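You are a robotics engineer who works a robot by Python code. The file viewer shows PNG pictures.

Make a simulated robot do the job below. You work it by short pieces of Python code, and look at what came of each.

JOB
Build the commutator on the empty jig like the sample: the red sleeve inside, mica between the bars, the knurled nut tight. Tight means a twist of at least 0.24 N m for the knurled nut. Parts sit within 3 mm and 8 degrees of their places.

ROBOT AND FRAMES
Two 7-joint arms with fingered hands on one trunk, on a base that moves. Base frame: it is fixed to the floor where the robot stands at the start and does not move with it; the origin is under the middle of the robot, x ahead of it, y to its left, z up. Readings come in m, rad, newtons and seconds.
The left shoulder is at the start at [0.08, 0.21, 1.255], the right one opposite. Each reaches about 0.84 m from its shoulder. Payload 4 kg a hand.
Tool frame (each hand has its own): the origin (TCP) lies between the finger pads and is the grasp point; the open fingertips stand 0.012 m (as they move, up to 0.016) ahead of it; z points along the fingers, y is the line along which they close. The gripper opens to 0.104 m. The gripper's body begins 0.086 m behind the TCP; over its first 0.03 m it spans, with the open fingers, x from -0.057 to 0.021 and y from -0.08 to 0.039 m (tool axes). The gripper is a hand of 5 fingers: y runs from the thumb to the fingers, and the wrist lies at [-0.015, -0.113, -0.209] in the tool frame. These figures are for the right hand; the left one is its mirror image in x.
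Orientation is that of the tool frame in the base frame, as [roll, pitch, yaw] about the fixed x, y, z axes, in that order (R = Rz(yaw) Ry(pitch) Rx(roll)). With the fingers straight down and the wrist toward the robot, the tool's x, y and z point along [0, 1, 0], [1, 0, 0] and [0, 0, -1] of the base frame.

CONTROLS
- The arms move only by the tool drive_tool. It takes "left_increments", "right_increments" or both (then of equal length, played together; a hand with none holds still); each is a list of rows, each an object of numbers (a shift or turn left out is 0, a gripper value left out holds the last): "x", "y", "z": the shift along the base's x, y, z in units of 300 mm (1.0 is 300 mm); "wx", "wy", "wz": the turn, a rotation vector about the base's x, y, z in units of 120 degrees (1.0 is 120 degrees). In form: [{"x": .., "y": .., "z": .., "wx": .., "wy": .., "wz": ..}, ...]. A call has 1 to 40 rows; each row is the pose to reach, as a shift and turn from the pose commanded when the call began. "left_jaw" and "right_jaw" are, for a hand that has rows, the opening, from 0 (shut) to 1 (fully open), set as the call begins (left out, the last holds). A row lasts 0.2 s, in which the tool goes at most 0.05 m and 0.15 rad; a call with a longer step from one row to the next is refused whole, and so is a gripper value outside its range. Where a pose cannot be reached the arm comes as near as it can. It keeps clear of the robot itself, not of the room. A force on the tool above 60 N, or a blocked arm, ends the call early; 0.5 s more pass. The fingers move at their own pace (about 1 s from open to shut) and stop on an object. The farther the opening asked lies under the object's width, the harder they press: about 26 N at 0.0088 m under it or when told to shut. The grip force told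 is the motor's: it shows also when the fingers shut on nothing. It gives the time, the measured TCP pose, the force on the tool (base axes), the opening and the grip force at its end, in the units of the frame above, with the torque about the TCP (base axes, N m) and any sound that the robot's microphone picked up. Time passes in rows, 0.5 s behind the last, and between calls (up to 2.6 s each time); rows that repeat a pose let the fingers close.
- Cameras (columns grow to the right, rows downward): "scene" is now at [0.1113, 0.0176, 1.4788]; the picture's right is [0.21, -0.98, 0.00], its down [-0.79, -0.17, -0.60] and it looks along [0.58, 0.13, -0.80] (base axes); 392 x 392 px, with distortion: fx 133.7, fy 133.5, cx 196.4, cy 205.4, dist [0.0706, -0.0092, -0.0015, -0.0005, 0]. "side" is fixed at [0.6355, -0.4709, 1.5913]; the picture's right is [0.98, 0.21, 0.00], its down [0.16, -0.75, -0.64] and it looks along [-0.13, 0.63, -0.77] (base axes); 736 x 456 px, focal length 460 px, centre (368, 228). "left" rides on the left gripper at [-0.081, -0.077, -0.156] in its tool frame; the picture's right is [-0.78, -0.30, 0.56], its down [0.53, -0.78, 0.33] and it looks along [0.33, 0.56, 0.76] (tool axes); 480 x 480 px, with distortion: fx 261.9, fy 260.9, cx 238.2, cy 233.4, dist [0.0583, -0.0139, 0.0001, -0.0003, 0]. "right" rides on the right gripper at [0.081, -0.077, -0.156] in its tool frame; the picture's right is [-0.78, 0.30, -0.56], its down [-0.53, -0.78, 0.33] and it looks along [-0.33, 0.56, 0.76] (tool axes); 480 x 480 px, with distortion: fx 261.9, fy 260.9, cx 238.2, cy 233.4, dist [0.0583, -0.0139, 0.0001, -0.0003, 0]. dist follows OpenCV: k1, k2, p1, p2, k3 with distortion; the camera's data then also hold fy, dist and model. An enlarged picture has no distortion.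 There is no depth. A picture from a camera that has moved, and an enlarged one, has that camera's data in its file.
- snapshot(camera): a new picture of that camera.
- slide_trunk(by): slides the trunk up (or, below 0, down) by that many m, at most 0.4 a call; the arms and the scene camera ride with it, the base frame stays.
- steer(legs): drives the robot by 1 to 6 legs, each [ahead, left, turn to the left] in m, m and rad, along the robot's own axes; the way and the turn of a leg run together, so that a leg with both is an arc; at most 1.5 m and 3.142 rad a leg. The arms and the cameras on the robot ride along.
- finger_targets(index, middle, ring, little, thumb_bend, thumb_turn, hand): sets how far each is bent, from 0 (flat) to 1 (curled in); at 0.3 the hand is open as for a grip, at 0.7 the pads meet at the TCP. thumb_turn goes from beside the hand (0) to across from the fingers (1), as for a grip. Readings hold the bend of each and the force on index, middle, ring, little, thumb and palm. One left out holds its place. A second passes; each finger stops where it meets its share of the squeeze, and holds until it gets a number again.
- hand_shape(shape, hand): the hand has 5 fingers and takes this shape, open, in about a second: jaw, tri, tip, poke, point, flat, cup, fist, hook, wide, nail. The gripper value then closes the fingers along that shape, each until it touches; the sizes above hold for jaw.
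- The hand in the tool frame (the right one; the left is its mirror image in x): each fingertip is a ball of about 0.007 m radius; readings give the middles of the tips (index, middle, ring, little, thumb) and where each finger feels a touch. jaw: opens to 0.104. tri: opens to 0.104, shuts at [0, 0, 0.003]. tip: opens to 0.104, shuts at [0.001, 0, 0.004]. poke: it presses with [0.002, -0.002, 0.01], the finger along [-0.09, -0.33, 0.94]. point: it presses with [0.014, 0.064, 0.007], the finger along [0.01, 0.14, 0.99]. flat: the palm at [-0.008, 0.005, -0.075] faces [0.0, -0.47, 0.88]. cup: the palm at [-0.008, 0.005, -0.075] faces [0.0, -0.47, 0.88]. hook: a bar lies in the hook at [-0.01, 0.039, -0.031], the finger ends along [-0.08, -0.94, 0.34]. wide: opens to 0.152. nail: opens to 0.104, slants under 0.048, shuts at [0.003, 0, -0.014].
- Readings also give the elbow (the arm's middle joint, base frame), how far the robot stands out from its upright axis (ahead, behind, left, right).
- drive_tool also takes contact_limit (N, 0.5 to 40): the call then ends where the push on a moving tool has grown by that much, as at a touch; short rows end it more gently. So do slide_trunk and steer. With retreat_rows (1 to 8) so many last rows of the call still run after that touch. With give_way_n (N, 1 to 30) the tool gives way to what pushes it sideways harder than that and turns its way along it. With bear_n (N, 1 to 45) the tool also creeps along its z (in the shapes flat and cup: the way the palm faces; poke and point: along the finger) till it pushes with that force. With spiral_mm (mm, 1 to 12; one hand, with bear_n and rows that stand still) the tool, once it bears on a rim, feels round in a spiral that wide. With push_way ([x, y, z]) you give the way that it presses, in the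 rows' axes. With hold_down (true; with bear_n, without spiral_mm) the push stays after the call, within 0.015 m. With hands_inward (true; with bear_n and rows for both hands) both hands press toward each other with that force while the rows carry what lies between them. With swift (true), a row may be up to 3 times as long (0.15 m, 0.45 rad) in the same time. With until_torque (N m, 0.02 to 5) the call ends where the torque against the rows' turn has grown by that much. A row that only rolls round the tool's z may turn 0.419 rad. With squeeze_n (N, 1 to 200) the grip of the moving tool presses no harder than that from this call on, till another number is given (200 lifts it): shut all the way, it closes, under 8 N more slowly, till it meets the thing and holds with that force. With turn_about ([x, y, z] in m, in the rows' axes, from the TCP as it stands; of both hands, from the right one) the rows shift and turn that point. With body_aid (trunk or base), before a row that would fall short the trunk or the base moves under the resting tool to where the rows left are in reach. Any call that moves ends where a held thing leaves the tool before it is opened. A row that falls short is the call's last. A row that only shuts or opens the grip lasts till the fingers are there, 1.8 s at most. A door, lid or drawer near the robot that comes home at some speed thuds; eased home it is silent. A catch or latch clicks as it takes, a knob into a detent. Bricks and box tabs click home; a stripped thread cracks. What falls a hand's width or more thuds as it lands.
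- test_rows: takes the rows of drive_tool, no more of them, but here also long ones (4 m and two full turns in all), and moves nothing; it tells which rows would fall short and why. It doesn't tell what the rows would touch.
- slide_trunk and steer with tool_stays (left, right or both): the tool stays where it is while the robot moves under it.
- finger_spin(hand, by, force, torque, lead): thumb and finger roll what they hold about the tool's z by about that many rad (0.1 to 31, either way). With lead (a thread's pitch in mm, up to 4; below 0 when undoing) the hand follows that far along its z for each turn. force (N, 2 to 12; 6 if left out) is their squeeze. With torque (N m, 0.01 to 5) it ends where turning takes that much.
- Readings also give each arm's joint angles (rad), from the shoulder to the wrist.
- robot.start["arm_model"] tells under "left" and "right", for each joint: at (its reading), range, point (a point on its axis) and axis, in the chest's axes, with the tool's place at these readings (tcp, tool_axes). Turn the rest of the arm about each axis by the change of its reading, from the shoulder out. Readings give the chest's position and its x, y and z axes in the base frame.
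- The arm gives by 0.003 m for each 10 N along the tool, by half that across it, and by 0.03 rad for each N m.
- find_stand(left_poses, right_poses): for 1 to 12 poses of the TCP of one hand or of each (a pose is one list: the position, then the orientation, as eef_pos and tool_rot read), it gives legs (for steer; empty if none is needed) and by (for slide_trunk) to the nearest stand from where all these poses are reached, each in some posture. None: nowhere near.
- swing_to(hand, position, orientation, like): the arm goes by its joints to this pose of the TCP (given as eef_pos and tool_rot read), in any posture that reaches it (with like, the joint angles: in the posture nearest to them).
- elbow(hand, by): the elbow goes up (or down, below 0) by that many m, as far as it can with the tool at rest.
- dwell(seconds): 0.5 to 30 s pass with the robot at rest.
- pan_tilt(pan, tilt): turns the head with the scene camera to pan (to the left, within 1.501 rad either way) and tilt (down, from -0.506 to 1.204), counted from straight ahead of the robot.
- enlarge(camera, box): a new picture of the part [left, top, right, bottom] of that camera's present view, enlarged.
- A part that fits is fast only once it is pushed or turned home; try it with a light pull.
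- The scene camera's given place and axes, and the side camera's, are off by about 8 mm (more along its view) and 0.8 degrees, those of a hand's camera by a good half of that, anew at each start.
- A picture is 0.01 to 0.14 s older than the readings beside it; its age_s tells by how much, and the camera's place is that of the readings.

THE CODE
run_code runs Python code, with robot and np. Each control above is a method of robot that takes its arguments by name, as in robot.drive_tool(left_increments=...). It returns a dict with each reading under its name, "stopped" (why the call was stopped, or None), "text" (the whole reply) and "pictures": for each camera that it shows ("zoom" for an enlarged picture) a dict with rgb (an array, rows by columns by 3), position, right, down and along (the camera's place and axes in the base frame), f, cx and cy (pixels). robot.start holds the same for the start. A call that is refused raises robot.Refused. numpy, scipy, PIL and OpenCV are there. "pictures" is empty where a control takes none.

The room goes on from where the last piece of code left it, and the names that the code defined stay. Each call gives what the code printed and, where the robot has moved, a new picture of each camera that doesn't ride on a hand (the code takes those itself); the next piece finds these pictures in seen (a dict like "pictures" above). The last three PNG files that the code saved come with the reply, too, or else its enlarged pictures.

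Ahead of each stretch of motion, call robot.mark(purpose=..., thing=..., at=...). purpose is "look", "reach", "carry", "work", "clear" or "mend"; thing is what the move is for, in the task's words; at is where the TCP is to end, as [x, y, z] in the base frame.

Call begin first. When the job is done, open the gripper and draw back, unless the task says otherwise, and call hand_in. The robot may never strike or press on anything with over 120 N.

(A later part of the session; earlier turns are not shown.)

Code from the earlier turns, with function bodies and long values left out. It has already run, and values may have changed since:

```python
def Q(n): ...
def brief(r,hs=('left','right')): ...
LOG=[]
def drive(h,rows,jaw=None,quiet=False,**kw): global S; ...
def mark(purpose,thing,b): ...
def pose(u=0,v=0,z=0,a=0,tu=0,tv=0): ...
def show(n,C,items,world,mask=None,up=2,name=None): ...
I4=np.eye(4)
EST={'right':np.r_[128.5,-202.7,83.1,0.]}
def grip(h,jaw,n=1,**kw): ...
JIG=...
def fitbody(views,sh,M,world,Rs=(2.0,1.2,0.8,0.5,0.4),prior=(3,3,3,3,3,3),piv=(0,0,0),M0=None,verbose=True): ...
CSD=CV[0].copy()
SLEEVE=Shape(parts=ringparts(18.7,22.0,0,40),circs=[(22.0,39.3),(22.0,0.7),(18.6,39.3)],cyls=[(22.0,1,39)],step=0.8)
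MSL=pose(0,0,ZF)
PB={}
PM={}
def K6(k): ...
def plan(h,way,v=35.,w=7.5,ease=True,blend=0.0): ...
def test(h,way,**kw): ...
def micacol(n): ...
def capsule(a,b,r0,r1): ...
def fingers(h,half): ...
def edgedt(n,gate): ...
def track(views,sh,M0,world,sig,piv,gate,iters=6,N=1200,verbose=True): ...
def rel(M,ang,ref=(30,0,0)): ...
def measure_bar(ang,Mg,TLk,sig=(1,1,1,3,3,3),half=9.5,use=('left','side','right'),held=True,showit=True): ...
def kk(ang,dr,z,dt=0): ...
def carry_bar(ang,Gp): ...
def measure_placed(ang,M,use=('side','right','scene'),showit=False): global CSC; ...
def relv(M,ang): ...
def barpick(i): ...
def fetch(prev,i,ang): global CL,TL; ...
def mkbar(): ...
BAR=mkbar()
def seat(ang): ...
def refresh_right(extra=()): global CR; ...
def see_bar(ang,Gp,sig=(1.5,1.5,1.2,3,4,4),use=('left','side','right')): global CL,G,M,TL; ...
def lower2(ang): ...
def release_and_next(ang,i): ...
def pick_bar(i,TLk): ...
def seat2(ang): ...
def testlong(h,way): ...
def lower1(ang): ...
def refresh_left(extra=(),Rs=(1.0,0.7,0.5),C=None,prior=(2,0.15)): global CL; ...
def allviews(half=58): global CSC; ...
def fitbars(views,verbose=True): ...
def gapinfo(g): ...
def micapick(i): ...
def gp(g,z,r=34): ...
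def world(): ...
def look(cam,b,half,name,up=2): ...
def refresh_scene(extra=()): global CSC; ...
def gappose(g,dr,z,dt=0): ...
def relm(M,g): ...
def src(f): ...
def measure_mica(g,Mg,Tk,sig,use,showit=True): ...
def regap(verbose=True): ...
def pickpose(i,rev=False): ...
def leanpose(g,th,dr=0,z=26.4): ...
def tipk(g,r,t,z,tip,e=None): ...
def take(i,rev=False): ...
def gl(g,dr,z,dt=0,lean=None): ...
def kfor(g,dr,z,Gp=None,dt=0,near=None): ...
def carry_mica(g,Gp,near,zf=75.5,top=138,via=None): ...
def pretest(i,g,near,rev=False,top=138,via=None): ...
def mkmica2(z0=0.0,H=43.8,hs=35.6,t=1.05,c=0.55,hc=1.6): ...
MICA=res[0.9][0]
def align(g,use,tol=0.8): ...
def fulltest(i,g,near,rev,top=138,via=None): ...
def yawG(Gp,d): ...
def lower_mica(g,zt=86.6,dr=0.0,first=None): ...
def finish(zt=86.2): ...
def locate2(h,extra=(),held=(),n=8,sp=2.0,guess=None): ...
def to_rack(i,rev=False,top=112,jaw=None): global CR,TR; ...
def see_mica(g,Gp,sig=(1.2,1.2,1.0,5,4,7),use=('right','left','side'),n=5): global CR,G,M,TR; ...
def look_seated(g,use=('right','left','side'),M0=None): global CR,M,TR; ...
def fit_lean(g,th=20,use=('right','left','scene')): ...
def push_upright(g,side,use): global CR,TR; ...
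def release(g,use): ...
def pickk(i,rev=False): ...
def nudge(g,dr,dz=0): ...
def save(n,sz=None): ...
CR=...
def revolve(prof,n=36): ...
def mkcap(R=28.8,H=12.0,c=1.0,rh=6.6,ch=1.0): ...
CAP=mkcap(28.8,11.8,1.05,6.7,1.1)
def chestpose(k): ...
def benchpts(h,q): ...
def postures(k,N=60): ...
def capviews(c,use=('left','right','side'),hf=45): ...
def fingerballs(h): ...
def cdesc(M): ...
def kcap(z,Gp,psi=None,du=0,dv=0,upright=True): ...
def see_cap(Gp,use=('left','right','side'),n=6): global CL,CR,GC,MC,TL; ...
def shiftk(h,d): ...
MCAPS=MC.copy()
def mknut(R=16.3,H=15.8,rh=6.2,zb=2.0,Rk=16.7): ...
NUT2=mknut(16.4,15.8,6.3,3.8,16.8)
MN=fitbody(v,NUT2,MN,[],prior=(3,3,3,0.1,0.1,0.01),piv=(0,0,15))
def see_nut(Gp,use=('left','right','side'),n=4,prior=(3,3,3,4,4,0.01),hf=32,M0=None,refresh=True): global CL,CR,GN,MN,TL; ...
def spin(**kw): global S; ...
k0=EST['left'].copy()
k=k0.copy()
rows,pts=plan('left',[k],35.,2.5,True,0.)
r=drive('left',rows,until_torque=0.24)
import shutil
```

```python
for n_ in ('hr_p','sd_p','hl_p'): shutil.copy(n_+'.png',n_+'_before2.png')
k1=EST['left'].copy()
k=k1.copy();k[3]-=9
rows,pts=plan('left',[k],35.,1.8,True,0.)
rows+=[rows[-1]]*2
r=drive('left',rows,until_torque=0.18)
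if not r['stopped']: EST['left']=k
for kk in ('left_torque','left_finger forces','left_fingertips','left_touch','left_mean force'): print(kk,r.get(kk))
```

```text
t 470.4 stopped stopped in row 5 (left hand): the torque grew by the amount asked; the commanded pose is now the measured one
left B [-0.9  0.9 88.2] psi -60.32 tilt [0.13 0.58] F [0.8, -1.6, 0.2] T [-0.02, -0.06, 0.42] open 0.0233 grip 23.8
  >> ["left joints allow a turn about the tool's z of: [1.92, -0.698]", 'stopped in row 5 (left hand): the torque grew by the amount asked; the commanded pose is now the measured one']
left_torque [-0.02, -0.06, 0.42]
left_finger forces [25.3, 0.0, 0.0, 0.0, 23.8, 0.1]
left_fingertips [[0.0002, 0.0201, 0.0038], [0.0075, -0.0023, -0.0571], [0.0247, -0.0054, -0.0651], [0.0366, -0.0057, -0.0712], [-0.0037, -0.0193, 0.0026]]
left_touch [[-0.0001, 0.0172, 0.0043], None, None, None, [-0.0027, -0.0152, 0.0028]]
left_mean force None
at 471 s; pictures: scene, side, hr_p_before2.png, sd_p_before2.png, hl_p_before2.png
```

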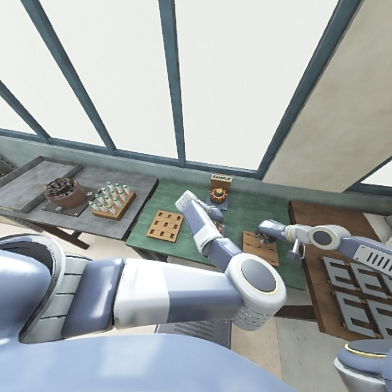

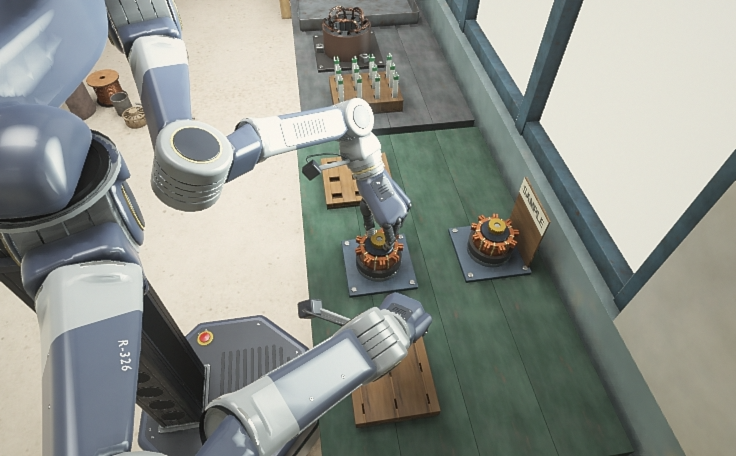

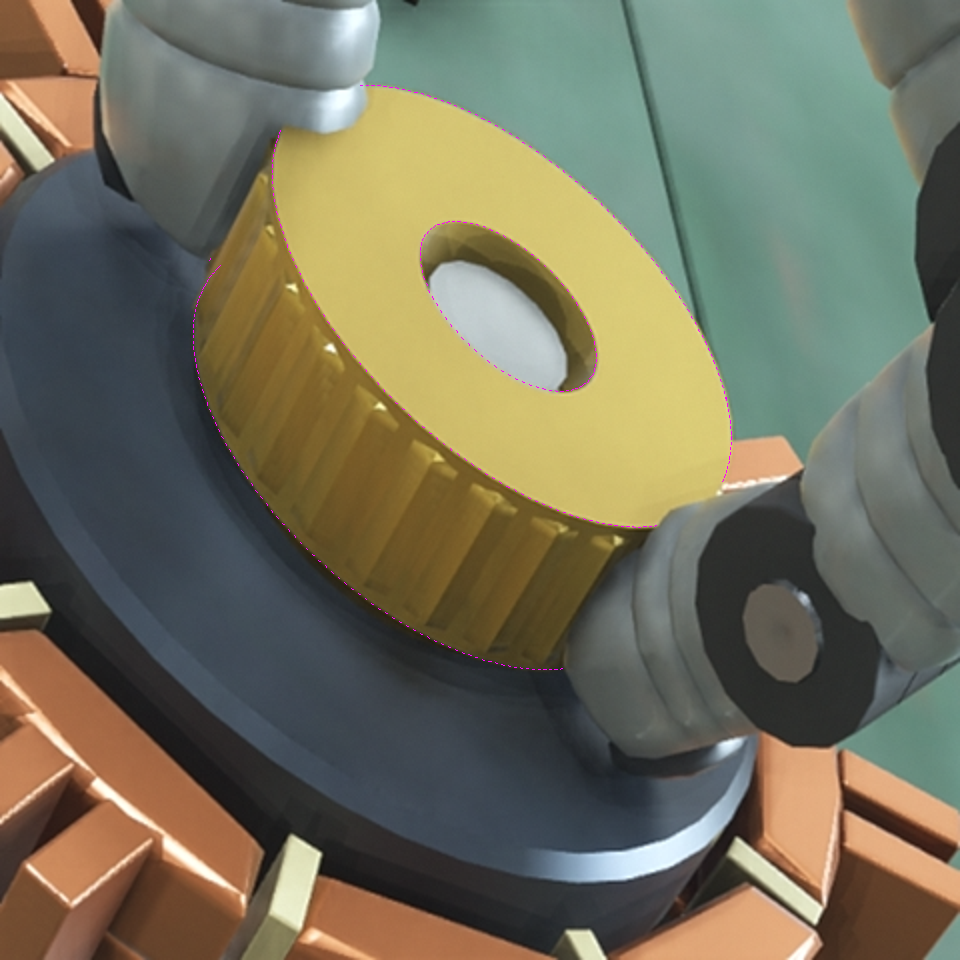

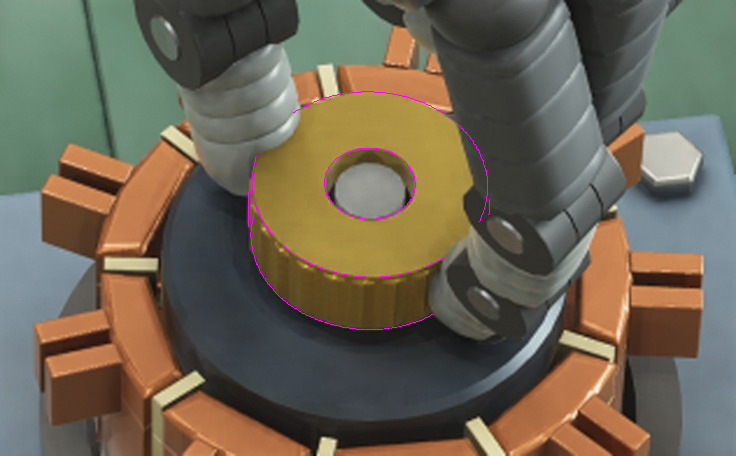

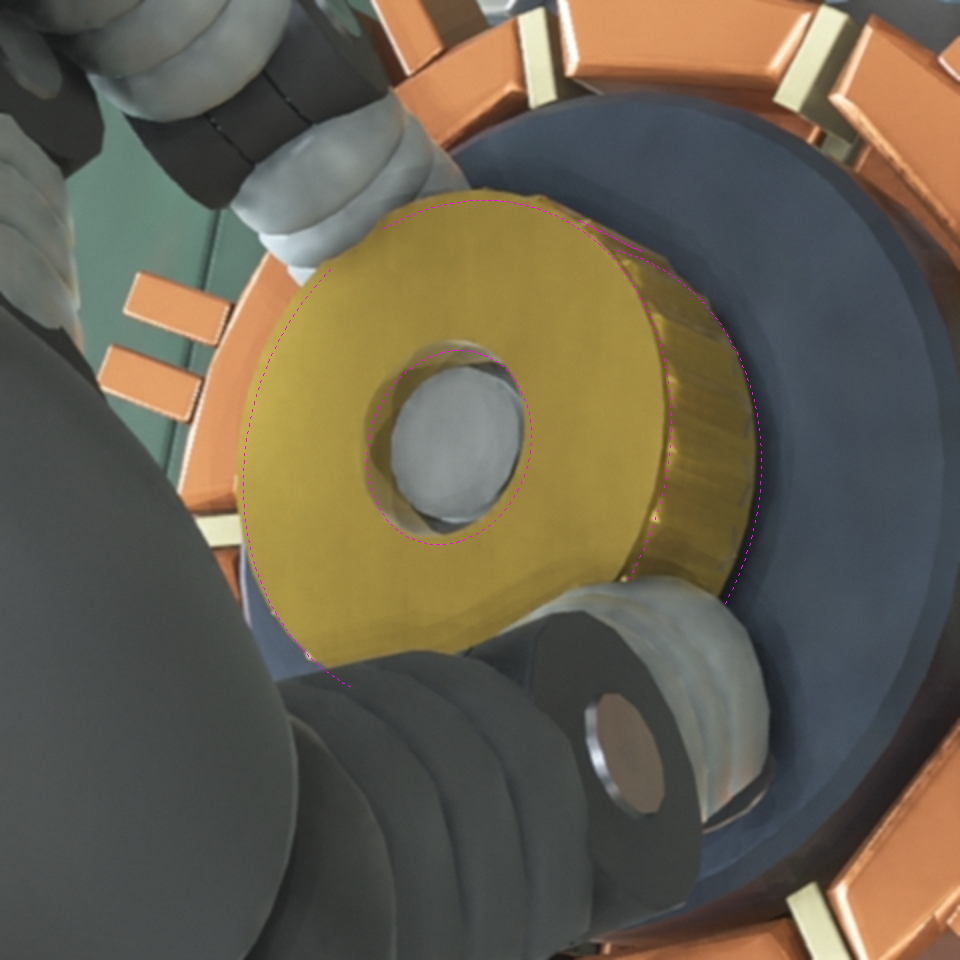

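```python
S=robot.dwell(seconds=0.5);LOG.append({k:v for k,v in S.items() if k!='pictures'})
brief(S,('left',))
print([l for l in S['text'].split('\n') if not any(l.startswith(x) for x in ('t:','right_','trunk','robot x','stands','chest','head'))])
EST['left']=np.r_[k1[:3],-60.3,k1[4:]]
see_nut(None,M0=pose(0,0,73.8),n=3,prior=(1,1,1,2,2,0.01))
print(EST['left'])
```

```text
t 473.8 stopped None
left B [ 0.4  1.  88.6] psi -60.26 tilt [0.   0.57] F [-1.6, -2.0, -1.0] T [-0.02, -0.04, 0.4] open 0.0239 grip 24.3
['left_eef_pos: [0.5526, 0.0727, 0.8886]', 'left_tool_rot: [-3.133, -0.005, 0.879]', 'left_ft_force: [-1.6, -2.0, -1.0]', 'left_mean force: [-1.75, -3.1, 0.21]', 'left_torque: [-0.02, -0.04, 0.4]', 'left_opening: 0.0239', 'left_grasp_force: 24.3', 'left_shape: tip', 'left_bend: [0.59, 1.0, 1.0, 1.0, 0.6, 1.0]', 'left_finger forces: [25.1, 0.1, 0.0, 0.0, 25.0, 0.0]', 'left_fingertips: [[0.0002, 0.0201, 0.0038], [0.0075, -0.0023, -0.0571], [0.0247, -0.0054, -0.0651], [0.0366, -0.0057, -0.0712], [0.0012, -0.0198, 0.0035]]', 'left_touch: [[-0.0001, 0.017, 0.0036], -, -, -, [0.0017, -0.0154, 0.0032]]', 'left_joint angles: [-1.229, 1.319, 1.937, 1.726, -0.599, -1.368, -1.827]', 'left_elbow: [0.3219, -0.0918, 1.1853]']
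left [(3081, 1.1), (3080, 1.1), (3075, 1.1)] pos [ 0.03  0.05 87.04] psi -60.17 lean(u,v) [ 0.44 -0.55] EST [  1.24   1.01  86.9  -60.3    0.04   0.57]
 right cam moved [-0.25 -0.13  0.14]
 body n [203, 340, 267] med 0.42 change [ 0.1   0.24 -0.19  0.08  0.03  0.  ]
NUT pos [ 0.1   0.25 73.61] lean [ 0.03 -0.08] in hand [ 0.18  0.02 13.43] [25.1, 0.1, 0.0, 0.0, 25.0, 0.0]
[  0.0315   0.0489  87.0379 -60.174   -0.1093   0.6989]
at 474 s; pictures: scene, side, hl_p.png, hr_p.png, sd_p.png
```

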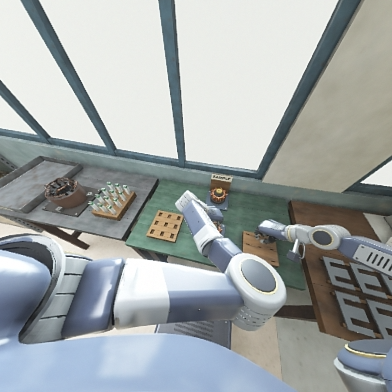

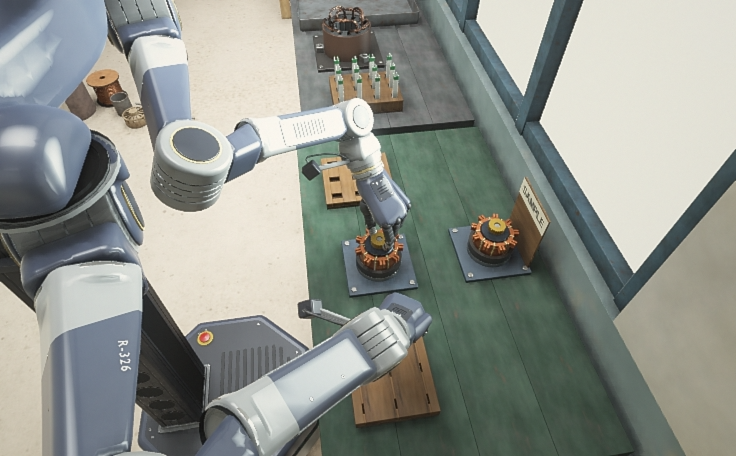

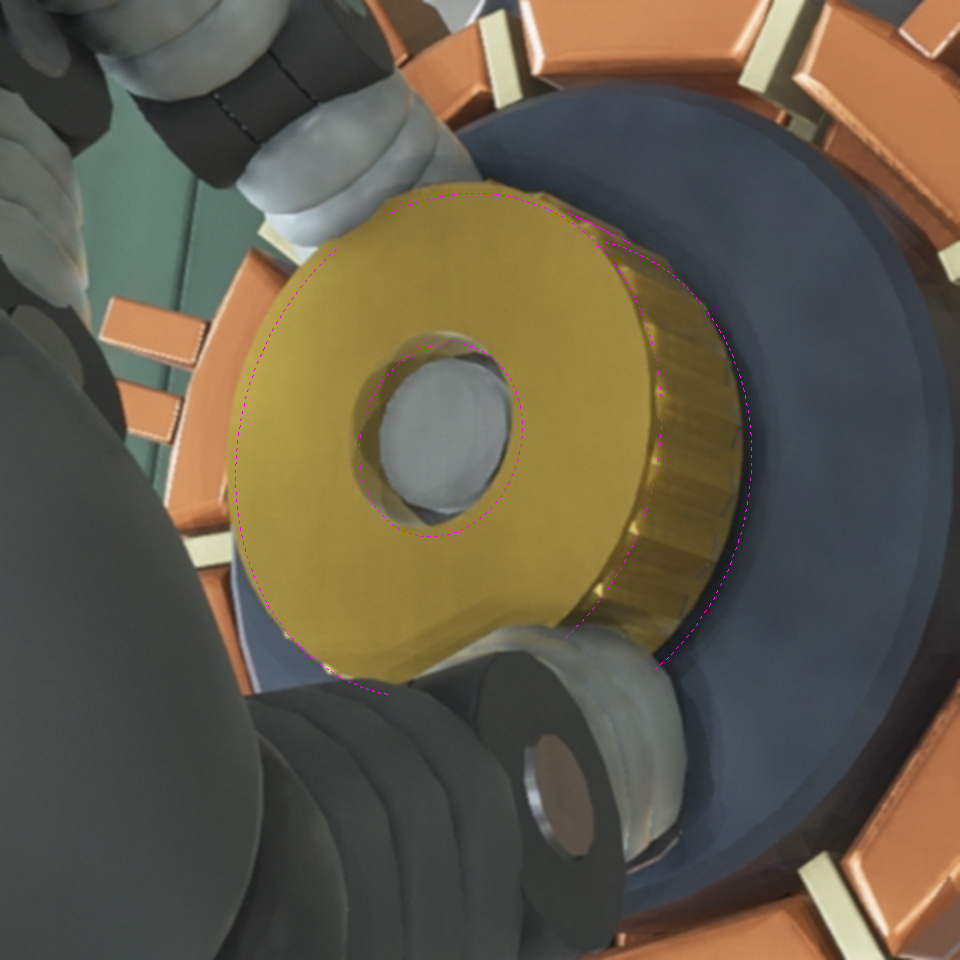

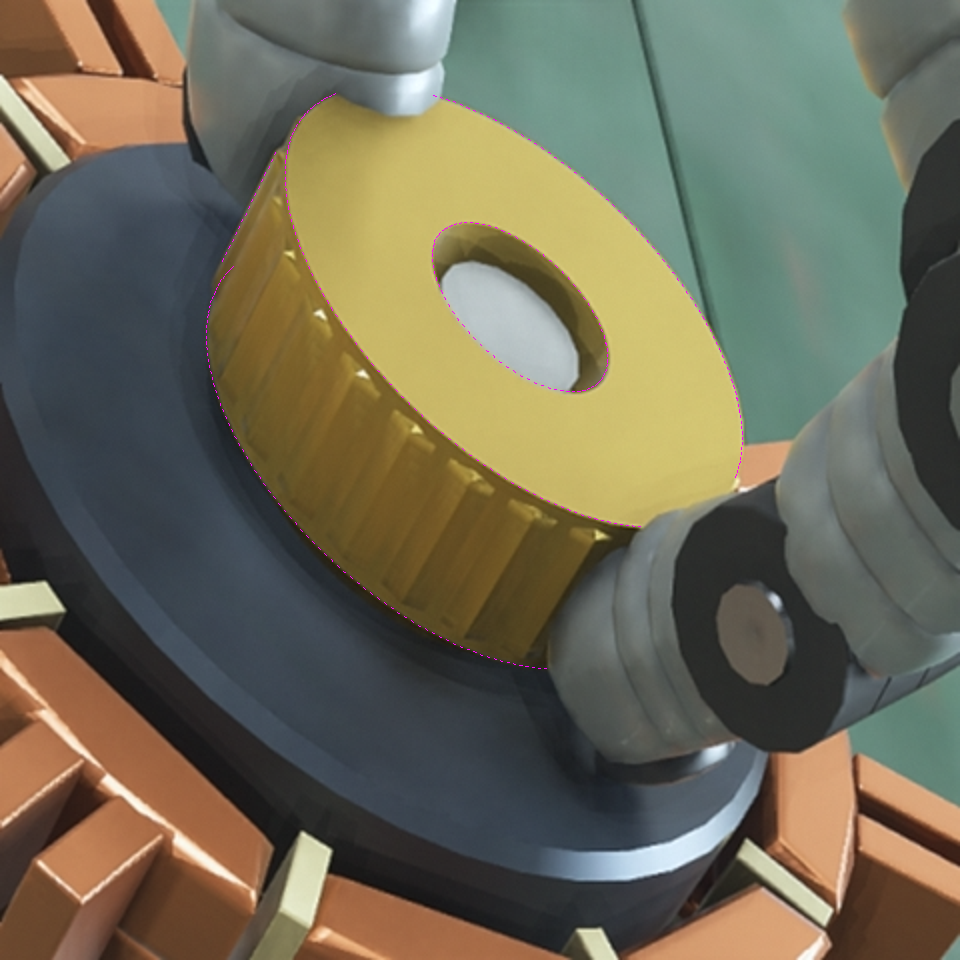

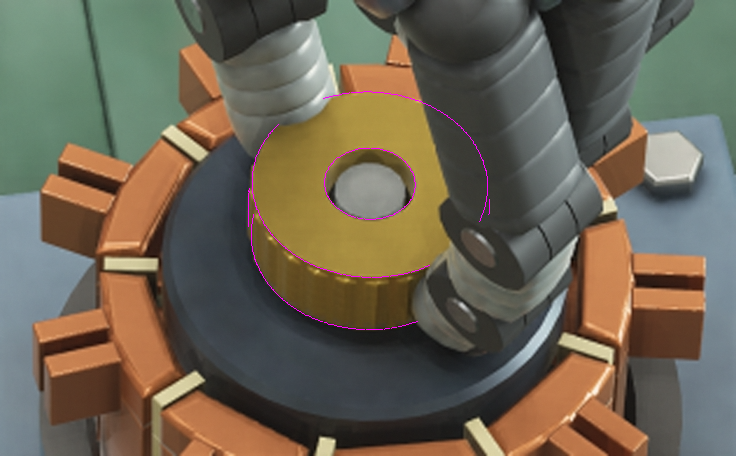

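```python
k=EST['left'].copy()
way=[np.r_[0,0,135,k[3],0,0],np.r_[-30,190,170,-60,0,0]]
print(test('left',way,v=35.,blend=0.8))
way2=[np.r_[0,0,135,k[3],0,0],np.r_[-30,190,170,-40,0,0]]
print(test('left',way2,v=35.,blend=0.8))
```

```text
(9, 'every row is in reach')
(9, 'every row is in reach')
at 474 s; pictures: scene, side
```

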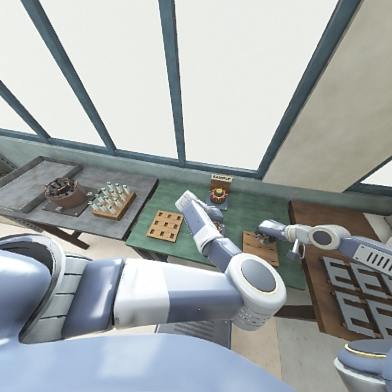

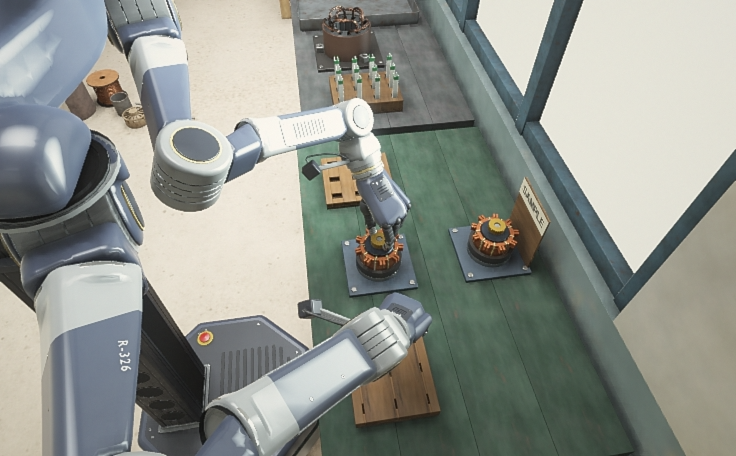

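```python
k=EST['left'].copy()
way=[np.r_[0,0,135,k[3],0,0],np.r_[-20,205,135,-58,0,0]]
print(test('left',way,v=30.,blend=0.8))
mark('clear','knurled nut',[-20,205,135])
r=grip('left',0.55,n=1)
rows,pts=plan('left',way,30.,7.5,True,0.8)
print(pts.round(1))
S=robot.drive_tool(left_increments=rows,left_jaw=1.0,right_increments=[dict(x=0.)]*len(rows),right_jaw=1.0,squeeze_n=200);LOG.append({k:v for k,v in S.items() if k!='pictures'})
brief(S)
print([l for l in S['text'].split('\n') if not any(l.startswith(x) for x in ('t:','left_','right_','trunk','robot x','stands','chest','head'))])
if not S['stopped']: EST['left']=K6(way[-1])
```

```text
(10, 'every row is in reach')
t 475.8 stopped None
left B [-0.3  1.8 89.9] psi -61.01 tilt [-0.12  0.69] F [-0.3, 0.7, -0.1] T [-0.02, 0.04, 0.04] open 0.058 grip 0.1
  >> ["left joints allow a turn about the tool's z of: [1.92, -0.698]"]
  fingers [0.0, 0.1, 0.0, 0.0, 0.0, 0.0] tips [[1.7, 36.3, 4.2], [8.0, -4.0, -48.8], [0.0, -36.5, 2.3]]
[[  0.    0.   97.  -60.2  -0.1   0.6]
 [ -0.2   2.4 121.9 -60.1  -0.    0.2]
 [ -1.9  19.7 134.5 -60.   -0.    0. ]
 [ -4.8  48.9 135.  -59.7   0.    0. ]
 [ -7.7  78.6 135.  -59.3   0.    0. ]
 [-10.6 108.4 135.  -59.    0.    0. ]
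 [-13.5 138.1 135.  -58.7   0.    0. ]
 [-16.4 167.9 135.  -58.4   0.    0. ]
 [-19.  195.1 135.  -58.1   0.    0. ]
 [-20.  205.  135.  -58.    0.    0. ]]
t 478.9 stopped None
left B [-19.8 208.5 137.1] psi -59.06 tilt [0.29 0.07] F [-0.1, -0.2, 0.0] T [-0.01, -0.02, -0.02] open 0.0982 grip 0.1
right B [ -18.2 -213.8   95. ] psi 55.3 tilt [0.15 0.22] F [-0.5, -0.1, 0.2] T [-0.02, -0.04, 0.02] open 0.0924 grip 0.1
["left joints allow a turn about the tool's z of: [0.873, -1.222]", "right joints allow a turn about the tool's z of: [0.0, -2.967]"]
at 479 s; pictures: scene, side
```

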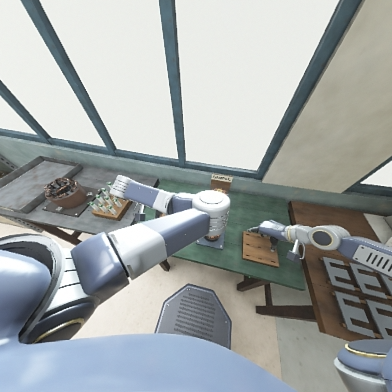

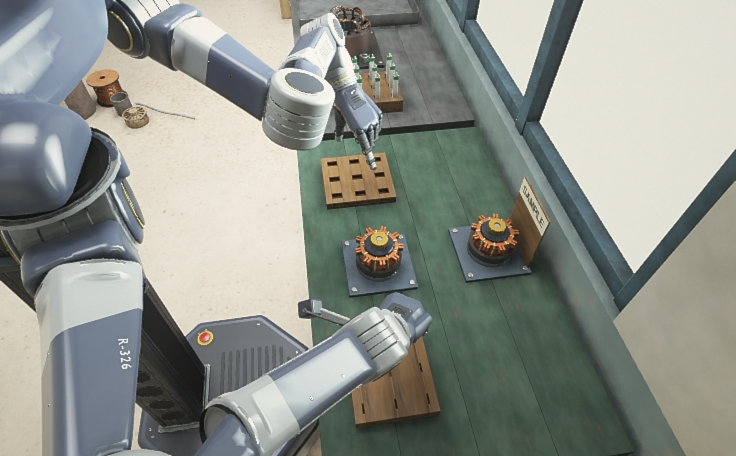

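```python
from PIL import Image
ims=[]
for cam in ('side','left','right'):
    rowi=[]
    for nm,b in (('jig',[0,0,55]),('smp',[238.8,0,55])):
        try:
            look(cam,b,62,f'fin_{cam}_{nm}')
            im=Image.open(f'fin_{cam}_{nm}.png').convert('RGB')
        except Exception as e:
            print(cam,nm,e); im=Image.new('RGB',(736,456))
        rowi.append(im)
    ims.append(rowi)
for cam,rowi in zip(('side','left','right'),ims):
    h=700;rs=[i.resize((int(i.width*h/i.height),h),Image.LANCZOS) for i in rowi]
    W=sum(i.width for i in rs);o=Image.new('RGB',(W,h));x=0
    for i in rs:o.paste(i,(x,0));x+=i.width
    o.save(f'cmp_{cam}.png')
```

```text
at 484 s; pictures: fin_right_smp.png, cmp_left.png, cmp_right.png
```

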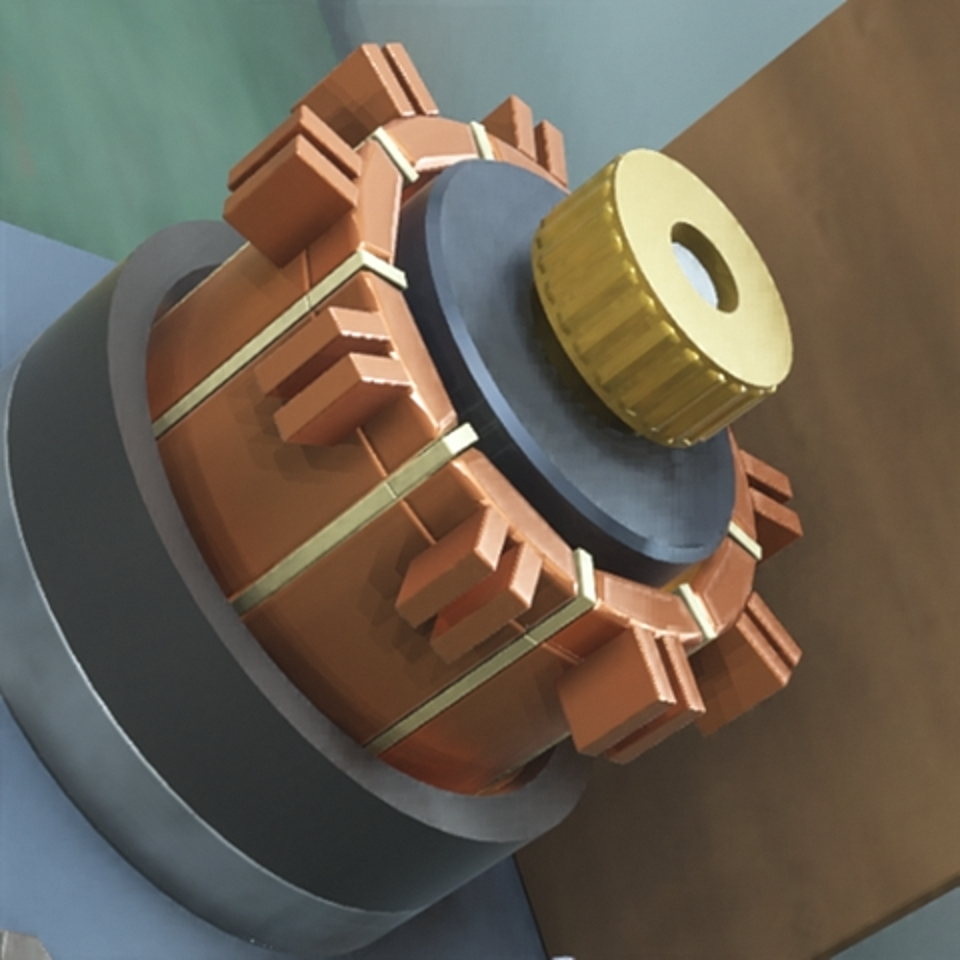

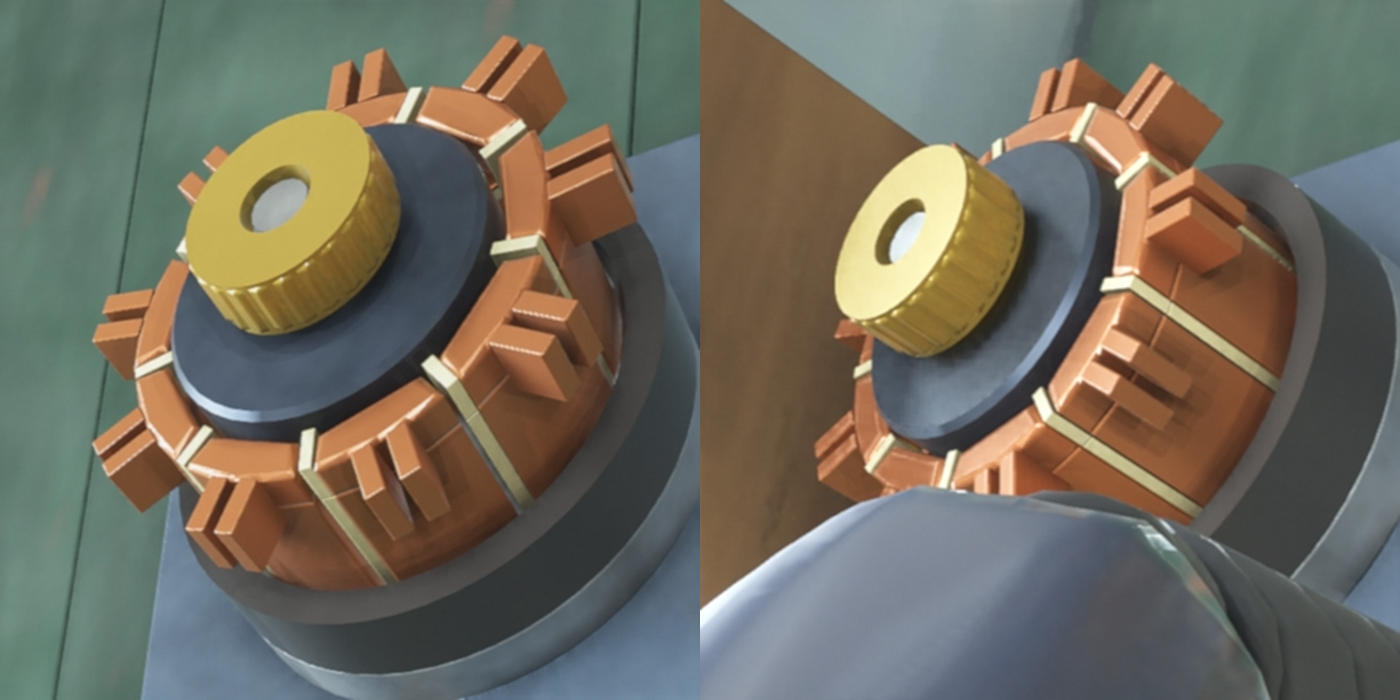

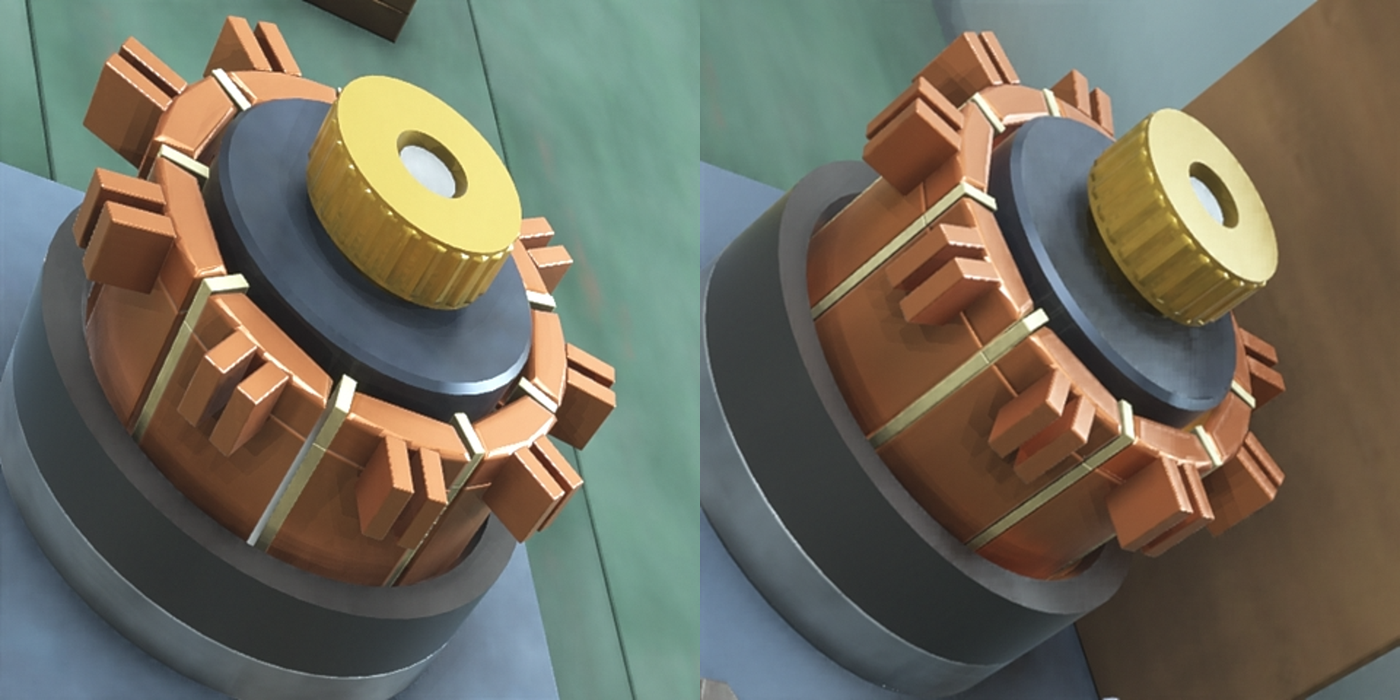

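```python
PB0={a:m.copy() for a,m in PB.items()};PM0={a:m.copy() for a,m in PM.items()}
CL,TL=locate2('left',[(BAR,m) for m in PB.values()]+[(NUT2,MN)],n=5,sp=1.3)
refresh_right([(NUT2,MN)])
look('side',[0,0,55],58,'sd_a');look('left',[0,0,55],58,'hl_a');look('right',[0,0,55],58,'hr_a')
views=[('sd_a',CSD,None),('hl_a',CL,None),('hr_a',CR,None)]
extra=[(CAP,MCAPS),(NUT2,MN)]
for it in range(2):
    for a in sorted(PB):
        Wl=[(JIG,I4),(SLEEVE,MSL)]+[(BAR,m) for b,m in PB.items() if b!=a]+[(MICA,m) for m in PM.values()]+extra
        PB[a]=fitbody(views,BAR,PB[a],Wl,Rs=(0.8,0.5) if it==0 else (0.5,),prior=(1,1,0.3,1,1,3),piv=(30,0,45),M0=PB0[a],verbose=False)
for a in sorted(PB): print('bar',a,rel(PB[a],a))
for a in sorted(PM):
    Wl=[(JIG,I4),(SLEEVE,MSL)]+[(BAR,m) for m in PB.values()]+[(MICA,m) for b,m in PM.items() if b!=a]+extra
    PM[a]=fitbody(views,MICA,PM[a],Wl,Rs=(0.8,0.5),prior=(1,1,0.5,1,1,3),piv=(30,0,45),M0=PM0[a],verbose=False)
    print('mica',a,rel(PM[a],a))
Wall=[(JIG,I4),(SLEEVE,MSL)]+[(BAR,m) for m in PB.values()]+[(MICA,m) for m in PM.values()]
Mc=fitbody(views,CAP,MCAPS,Wall+[(NUT2,MN)],prior=(1,1,1,2,2,0.01),piv=(0,0,10),verbose=False);print('cap',cdesc(Mc))
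Mn=fitbody(views,NUT2,MN,Wall+[(CAP,Mc)],prior=(1,1,1,2,2,0.01),piv=(0,0,10),verbose=False);print('nut',cdesc(Mn))
al=Wall+[(CAP,Mc),(NUT2,Mn)]
for n_,C,m in views: show(n_,C,al[2:],al,None)
```

```text
left [(4805, 1.01), (4803, 1.01), (4932, 1.08), (4945, 1.1)] pos [-18.   205.36 134.01] psi -58.94 lean(u,v) [-0.35  0.21] EST [-20. 205. 135. -58.   0.   0.]
 right cam moved [ 0.08  0.23 -0.03]
bar -170 foot dr,dt,z [-0.42 -0.22 20.11] yaw -0.09 lean(r,t) [ 0.58 -0.52]
bar -130 foot dr,dt,z [ 0.   -0.78 20.27] yaw -2.33 lean(r,t) [0.99 0.62]
bar -90 foot dr,dt,z [-0.15  0.05 20.24] yaw -1.83 lean(r,t) [ 0.96 -0.41]
bar -50 foot dr,dt,z [-0.07 -0.34 20.22] yaw -1.27 lean(r,t) [ 1.09 -0.25]
bar -10 foot dr,dt,z [-0.15 -0.45 20.12] yaw -2.04 lean(r,t) [0.96 0.28]
bar 30 foot dr,dt,z [ 0.07 -0.24 20.12] yaw 0.01 lean(r,t) [ 1.08 -0.54]
bar 70 foot dr,dt,z [ 0.39 -0.53 20.49] yaw 1.77 lean(r,t) [ 0.19 -0.17]
bar 110 foot dr,dt,z [-0.37 -0.04 20.28] yaw -1.21 lean(r,t) [ 1.36 -0.6 ]
bar 150 foot dr,dt,z [ 1.1  -1.   20.03] yaw -1.29 lean(r,t) [-0.52  0.63]
mica 10 foot dr,dt,z [ 0.38  0.01 25.92] yaw 0.11 lean(r,t) [-0.46 -0.02]
mica 50 foot dr,dt,z [ 0.14 -0.29 25.96] yaw 1.10 lean(r,t) [-0.02 -0.06]
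mica 90 foot dr,dt,z [-0.93 -0.52 26.27] yaw 1.53 lean(r,t) [1.48 0.05]
mica 130 foot dr,dt,z [ 0.86  0.17 25.99] yaw -3.08 lean(r,t) [-0.35 -0.31]
mica 170 foot dr,dt,z [-0.12 -0.54 26.04] yaw 0.09 lean(r,t) [-0.47  0.45]
mica 210 foot dr,dt,z [ 0.14 -0.17 26.01] yaw -1.21 lean(r,t) [-0.34  0.09]
mica 250 foot dr,dt,z [-0.42  0.1  26.16] yaw -0.12 lean(r,t) [ 0.32 -0.05]
mica 290 foot dr,dt,z [-0.84  0.39 26.04] yaw 0.03 lean(r,t) [ 0.87 -0.53]
mica 330 foot dr,dt,z [-0.14 -0.78 25.93] yaw -0.70 lean(r,t) [-0.52 -0.37]
cap pos [-0.02  0.57 61.71] lean [ 0.16 -0.04]
nut pos [ 0.08  0.08 73.77] lean [-0.06 -0.08]
at 492 s; pictures: sd_a.png, hl_a.png, hr_a.png
```

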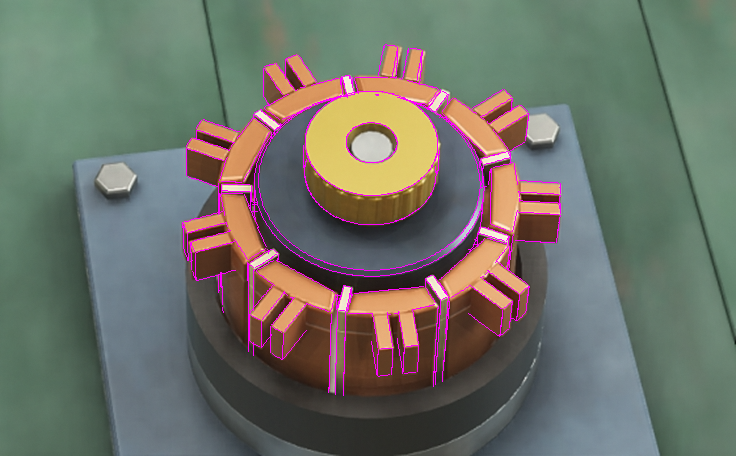

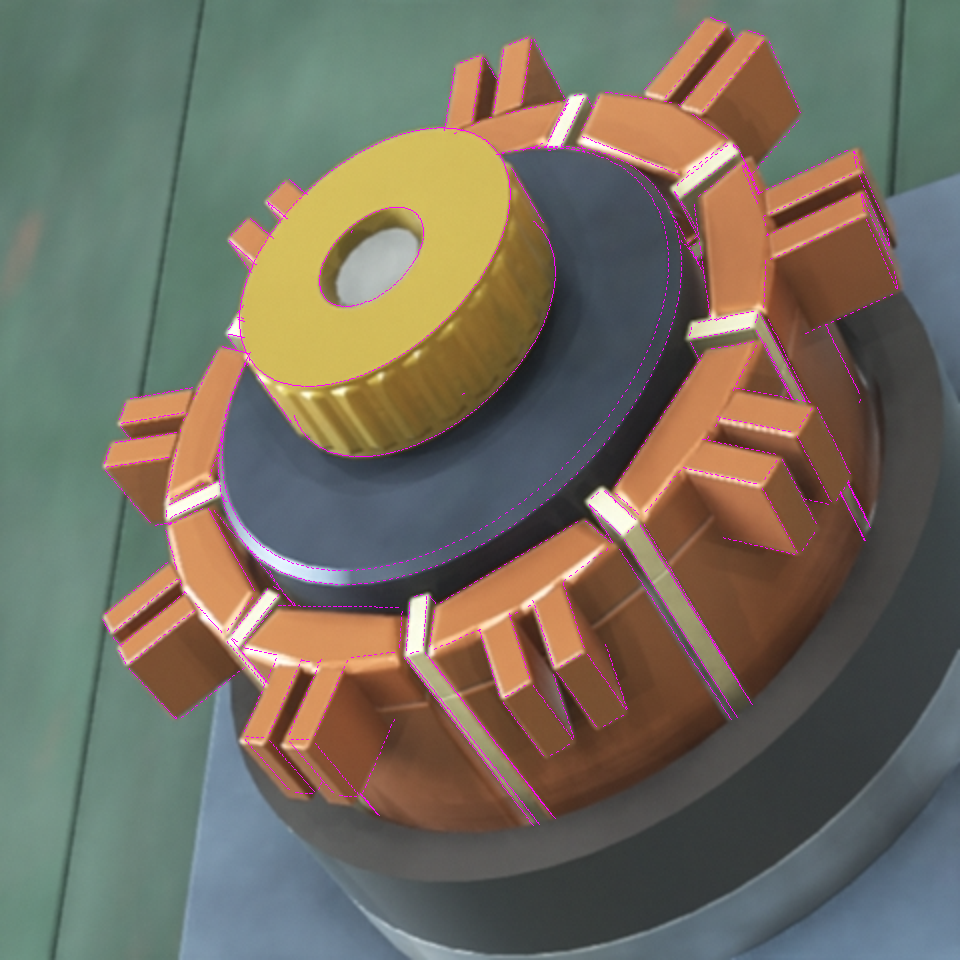

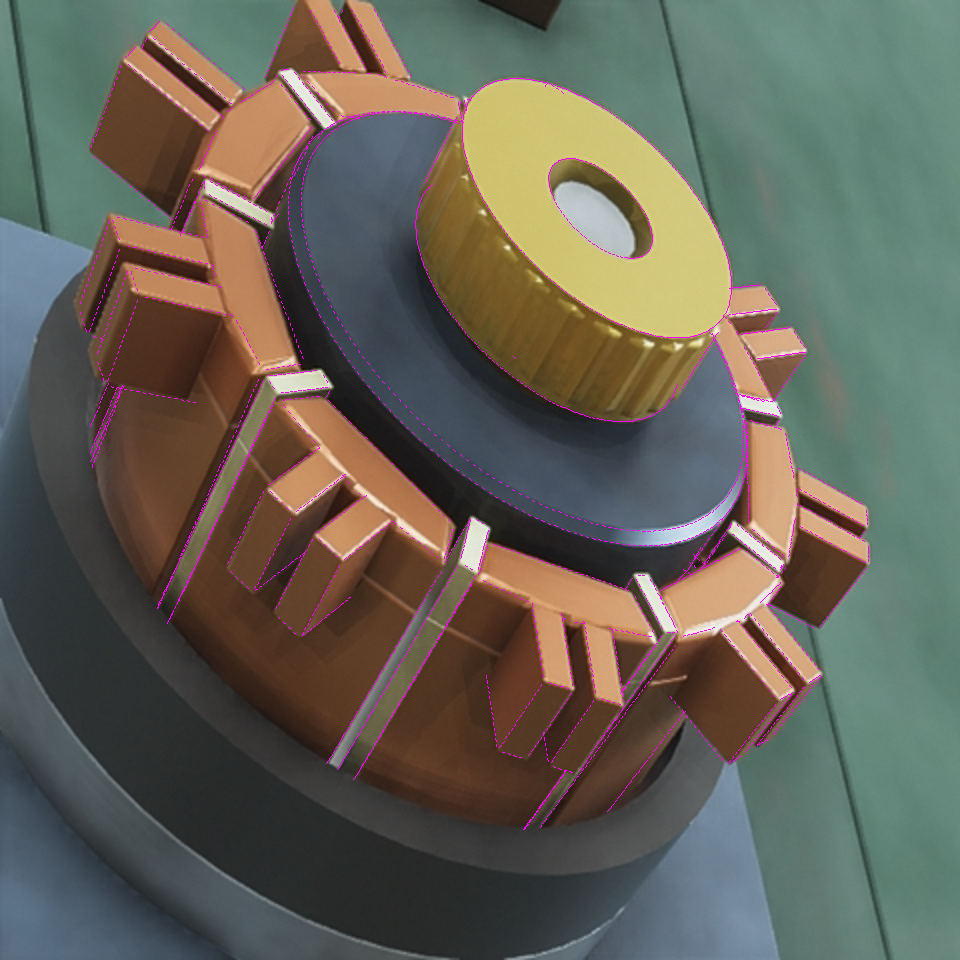

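Request:
hand_in()

```text
Handed in.
```

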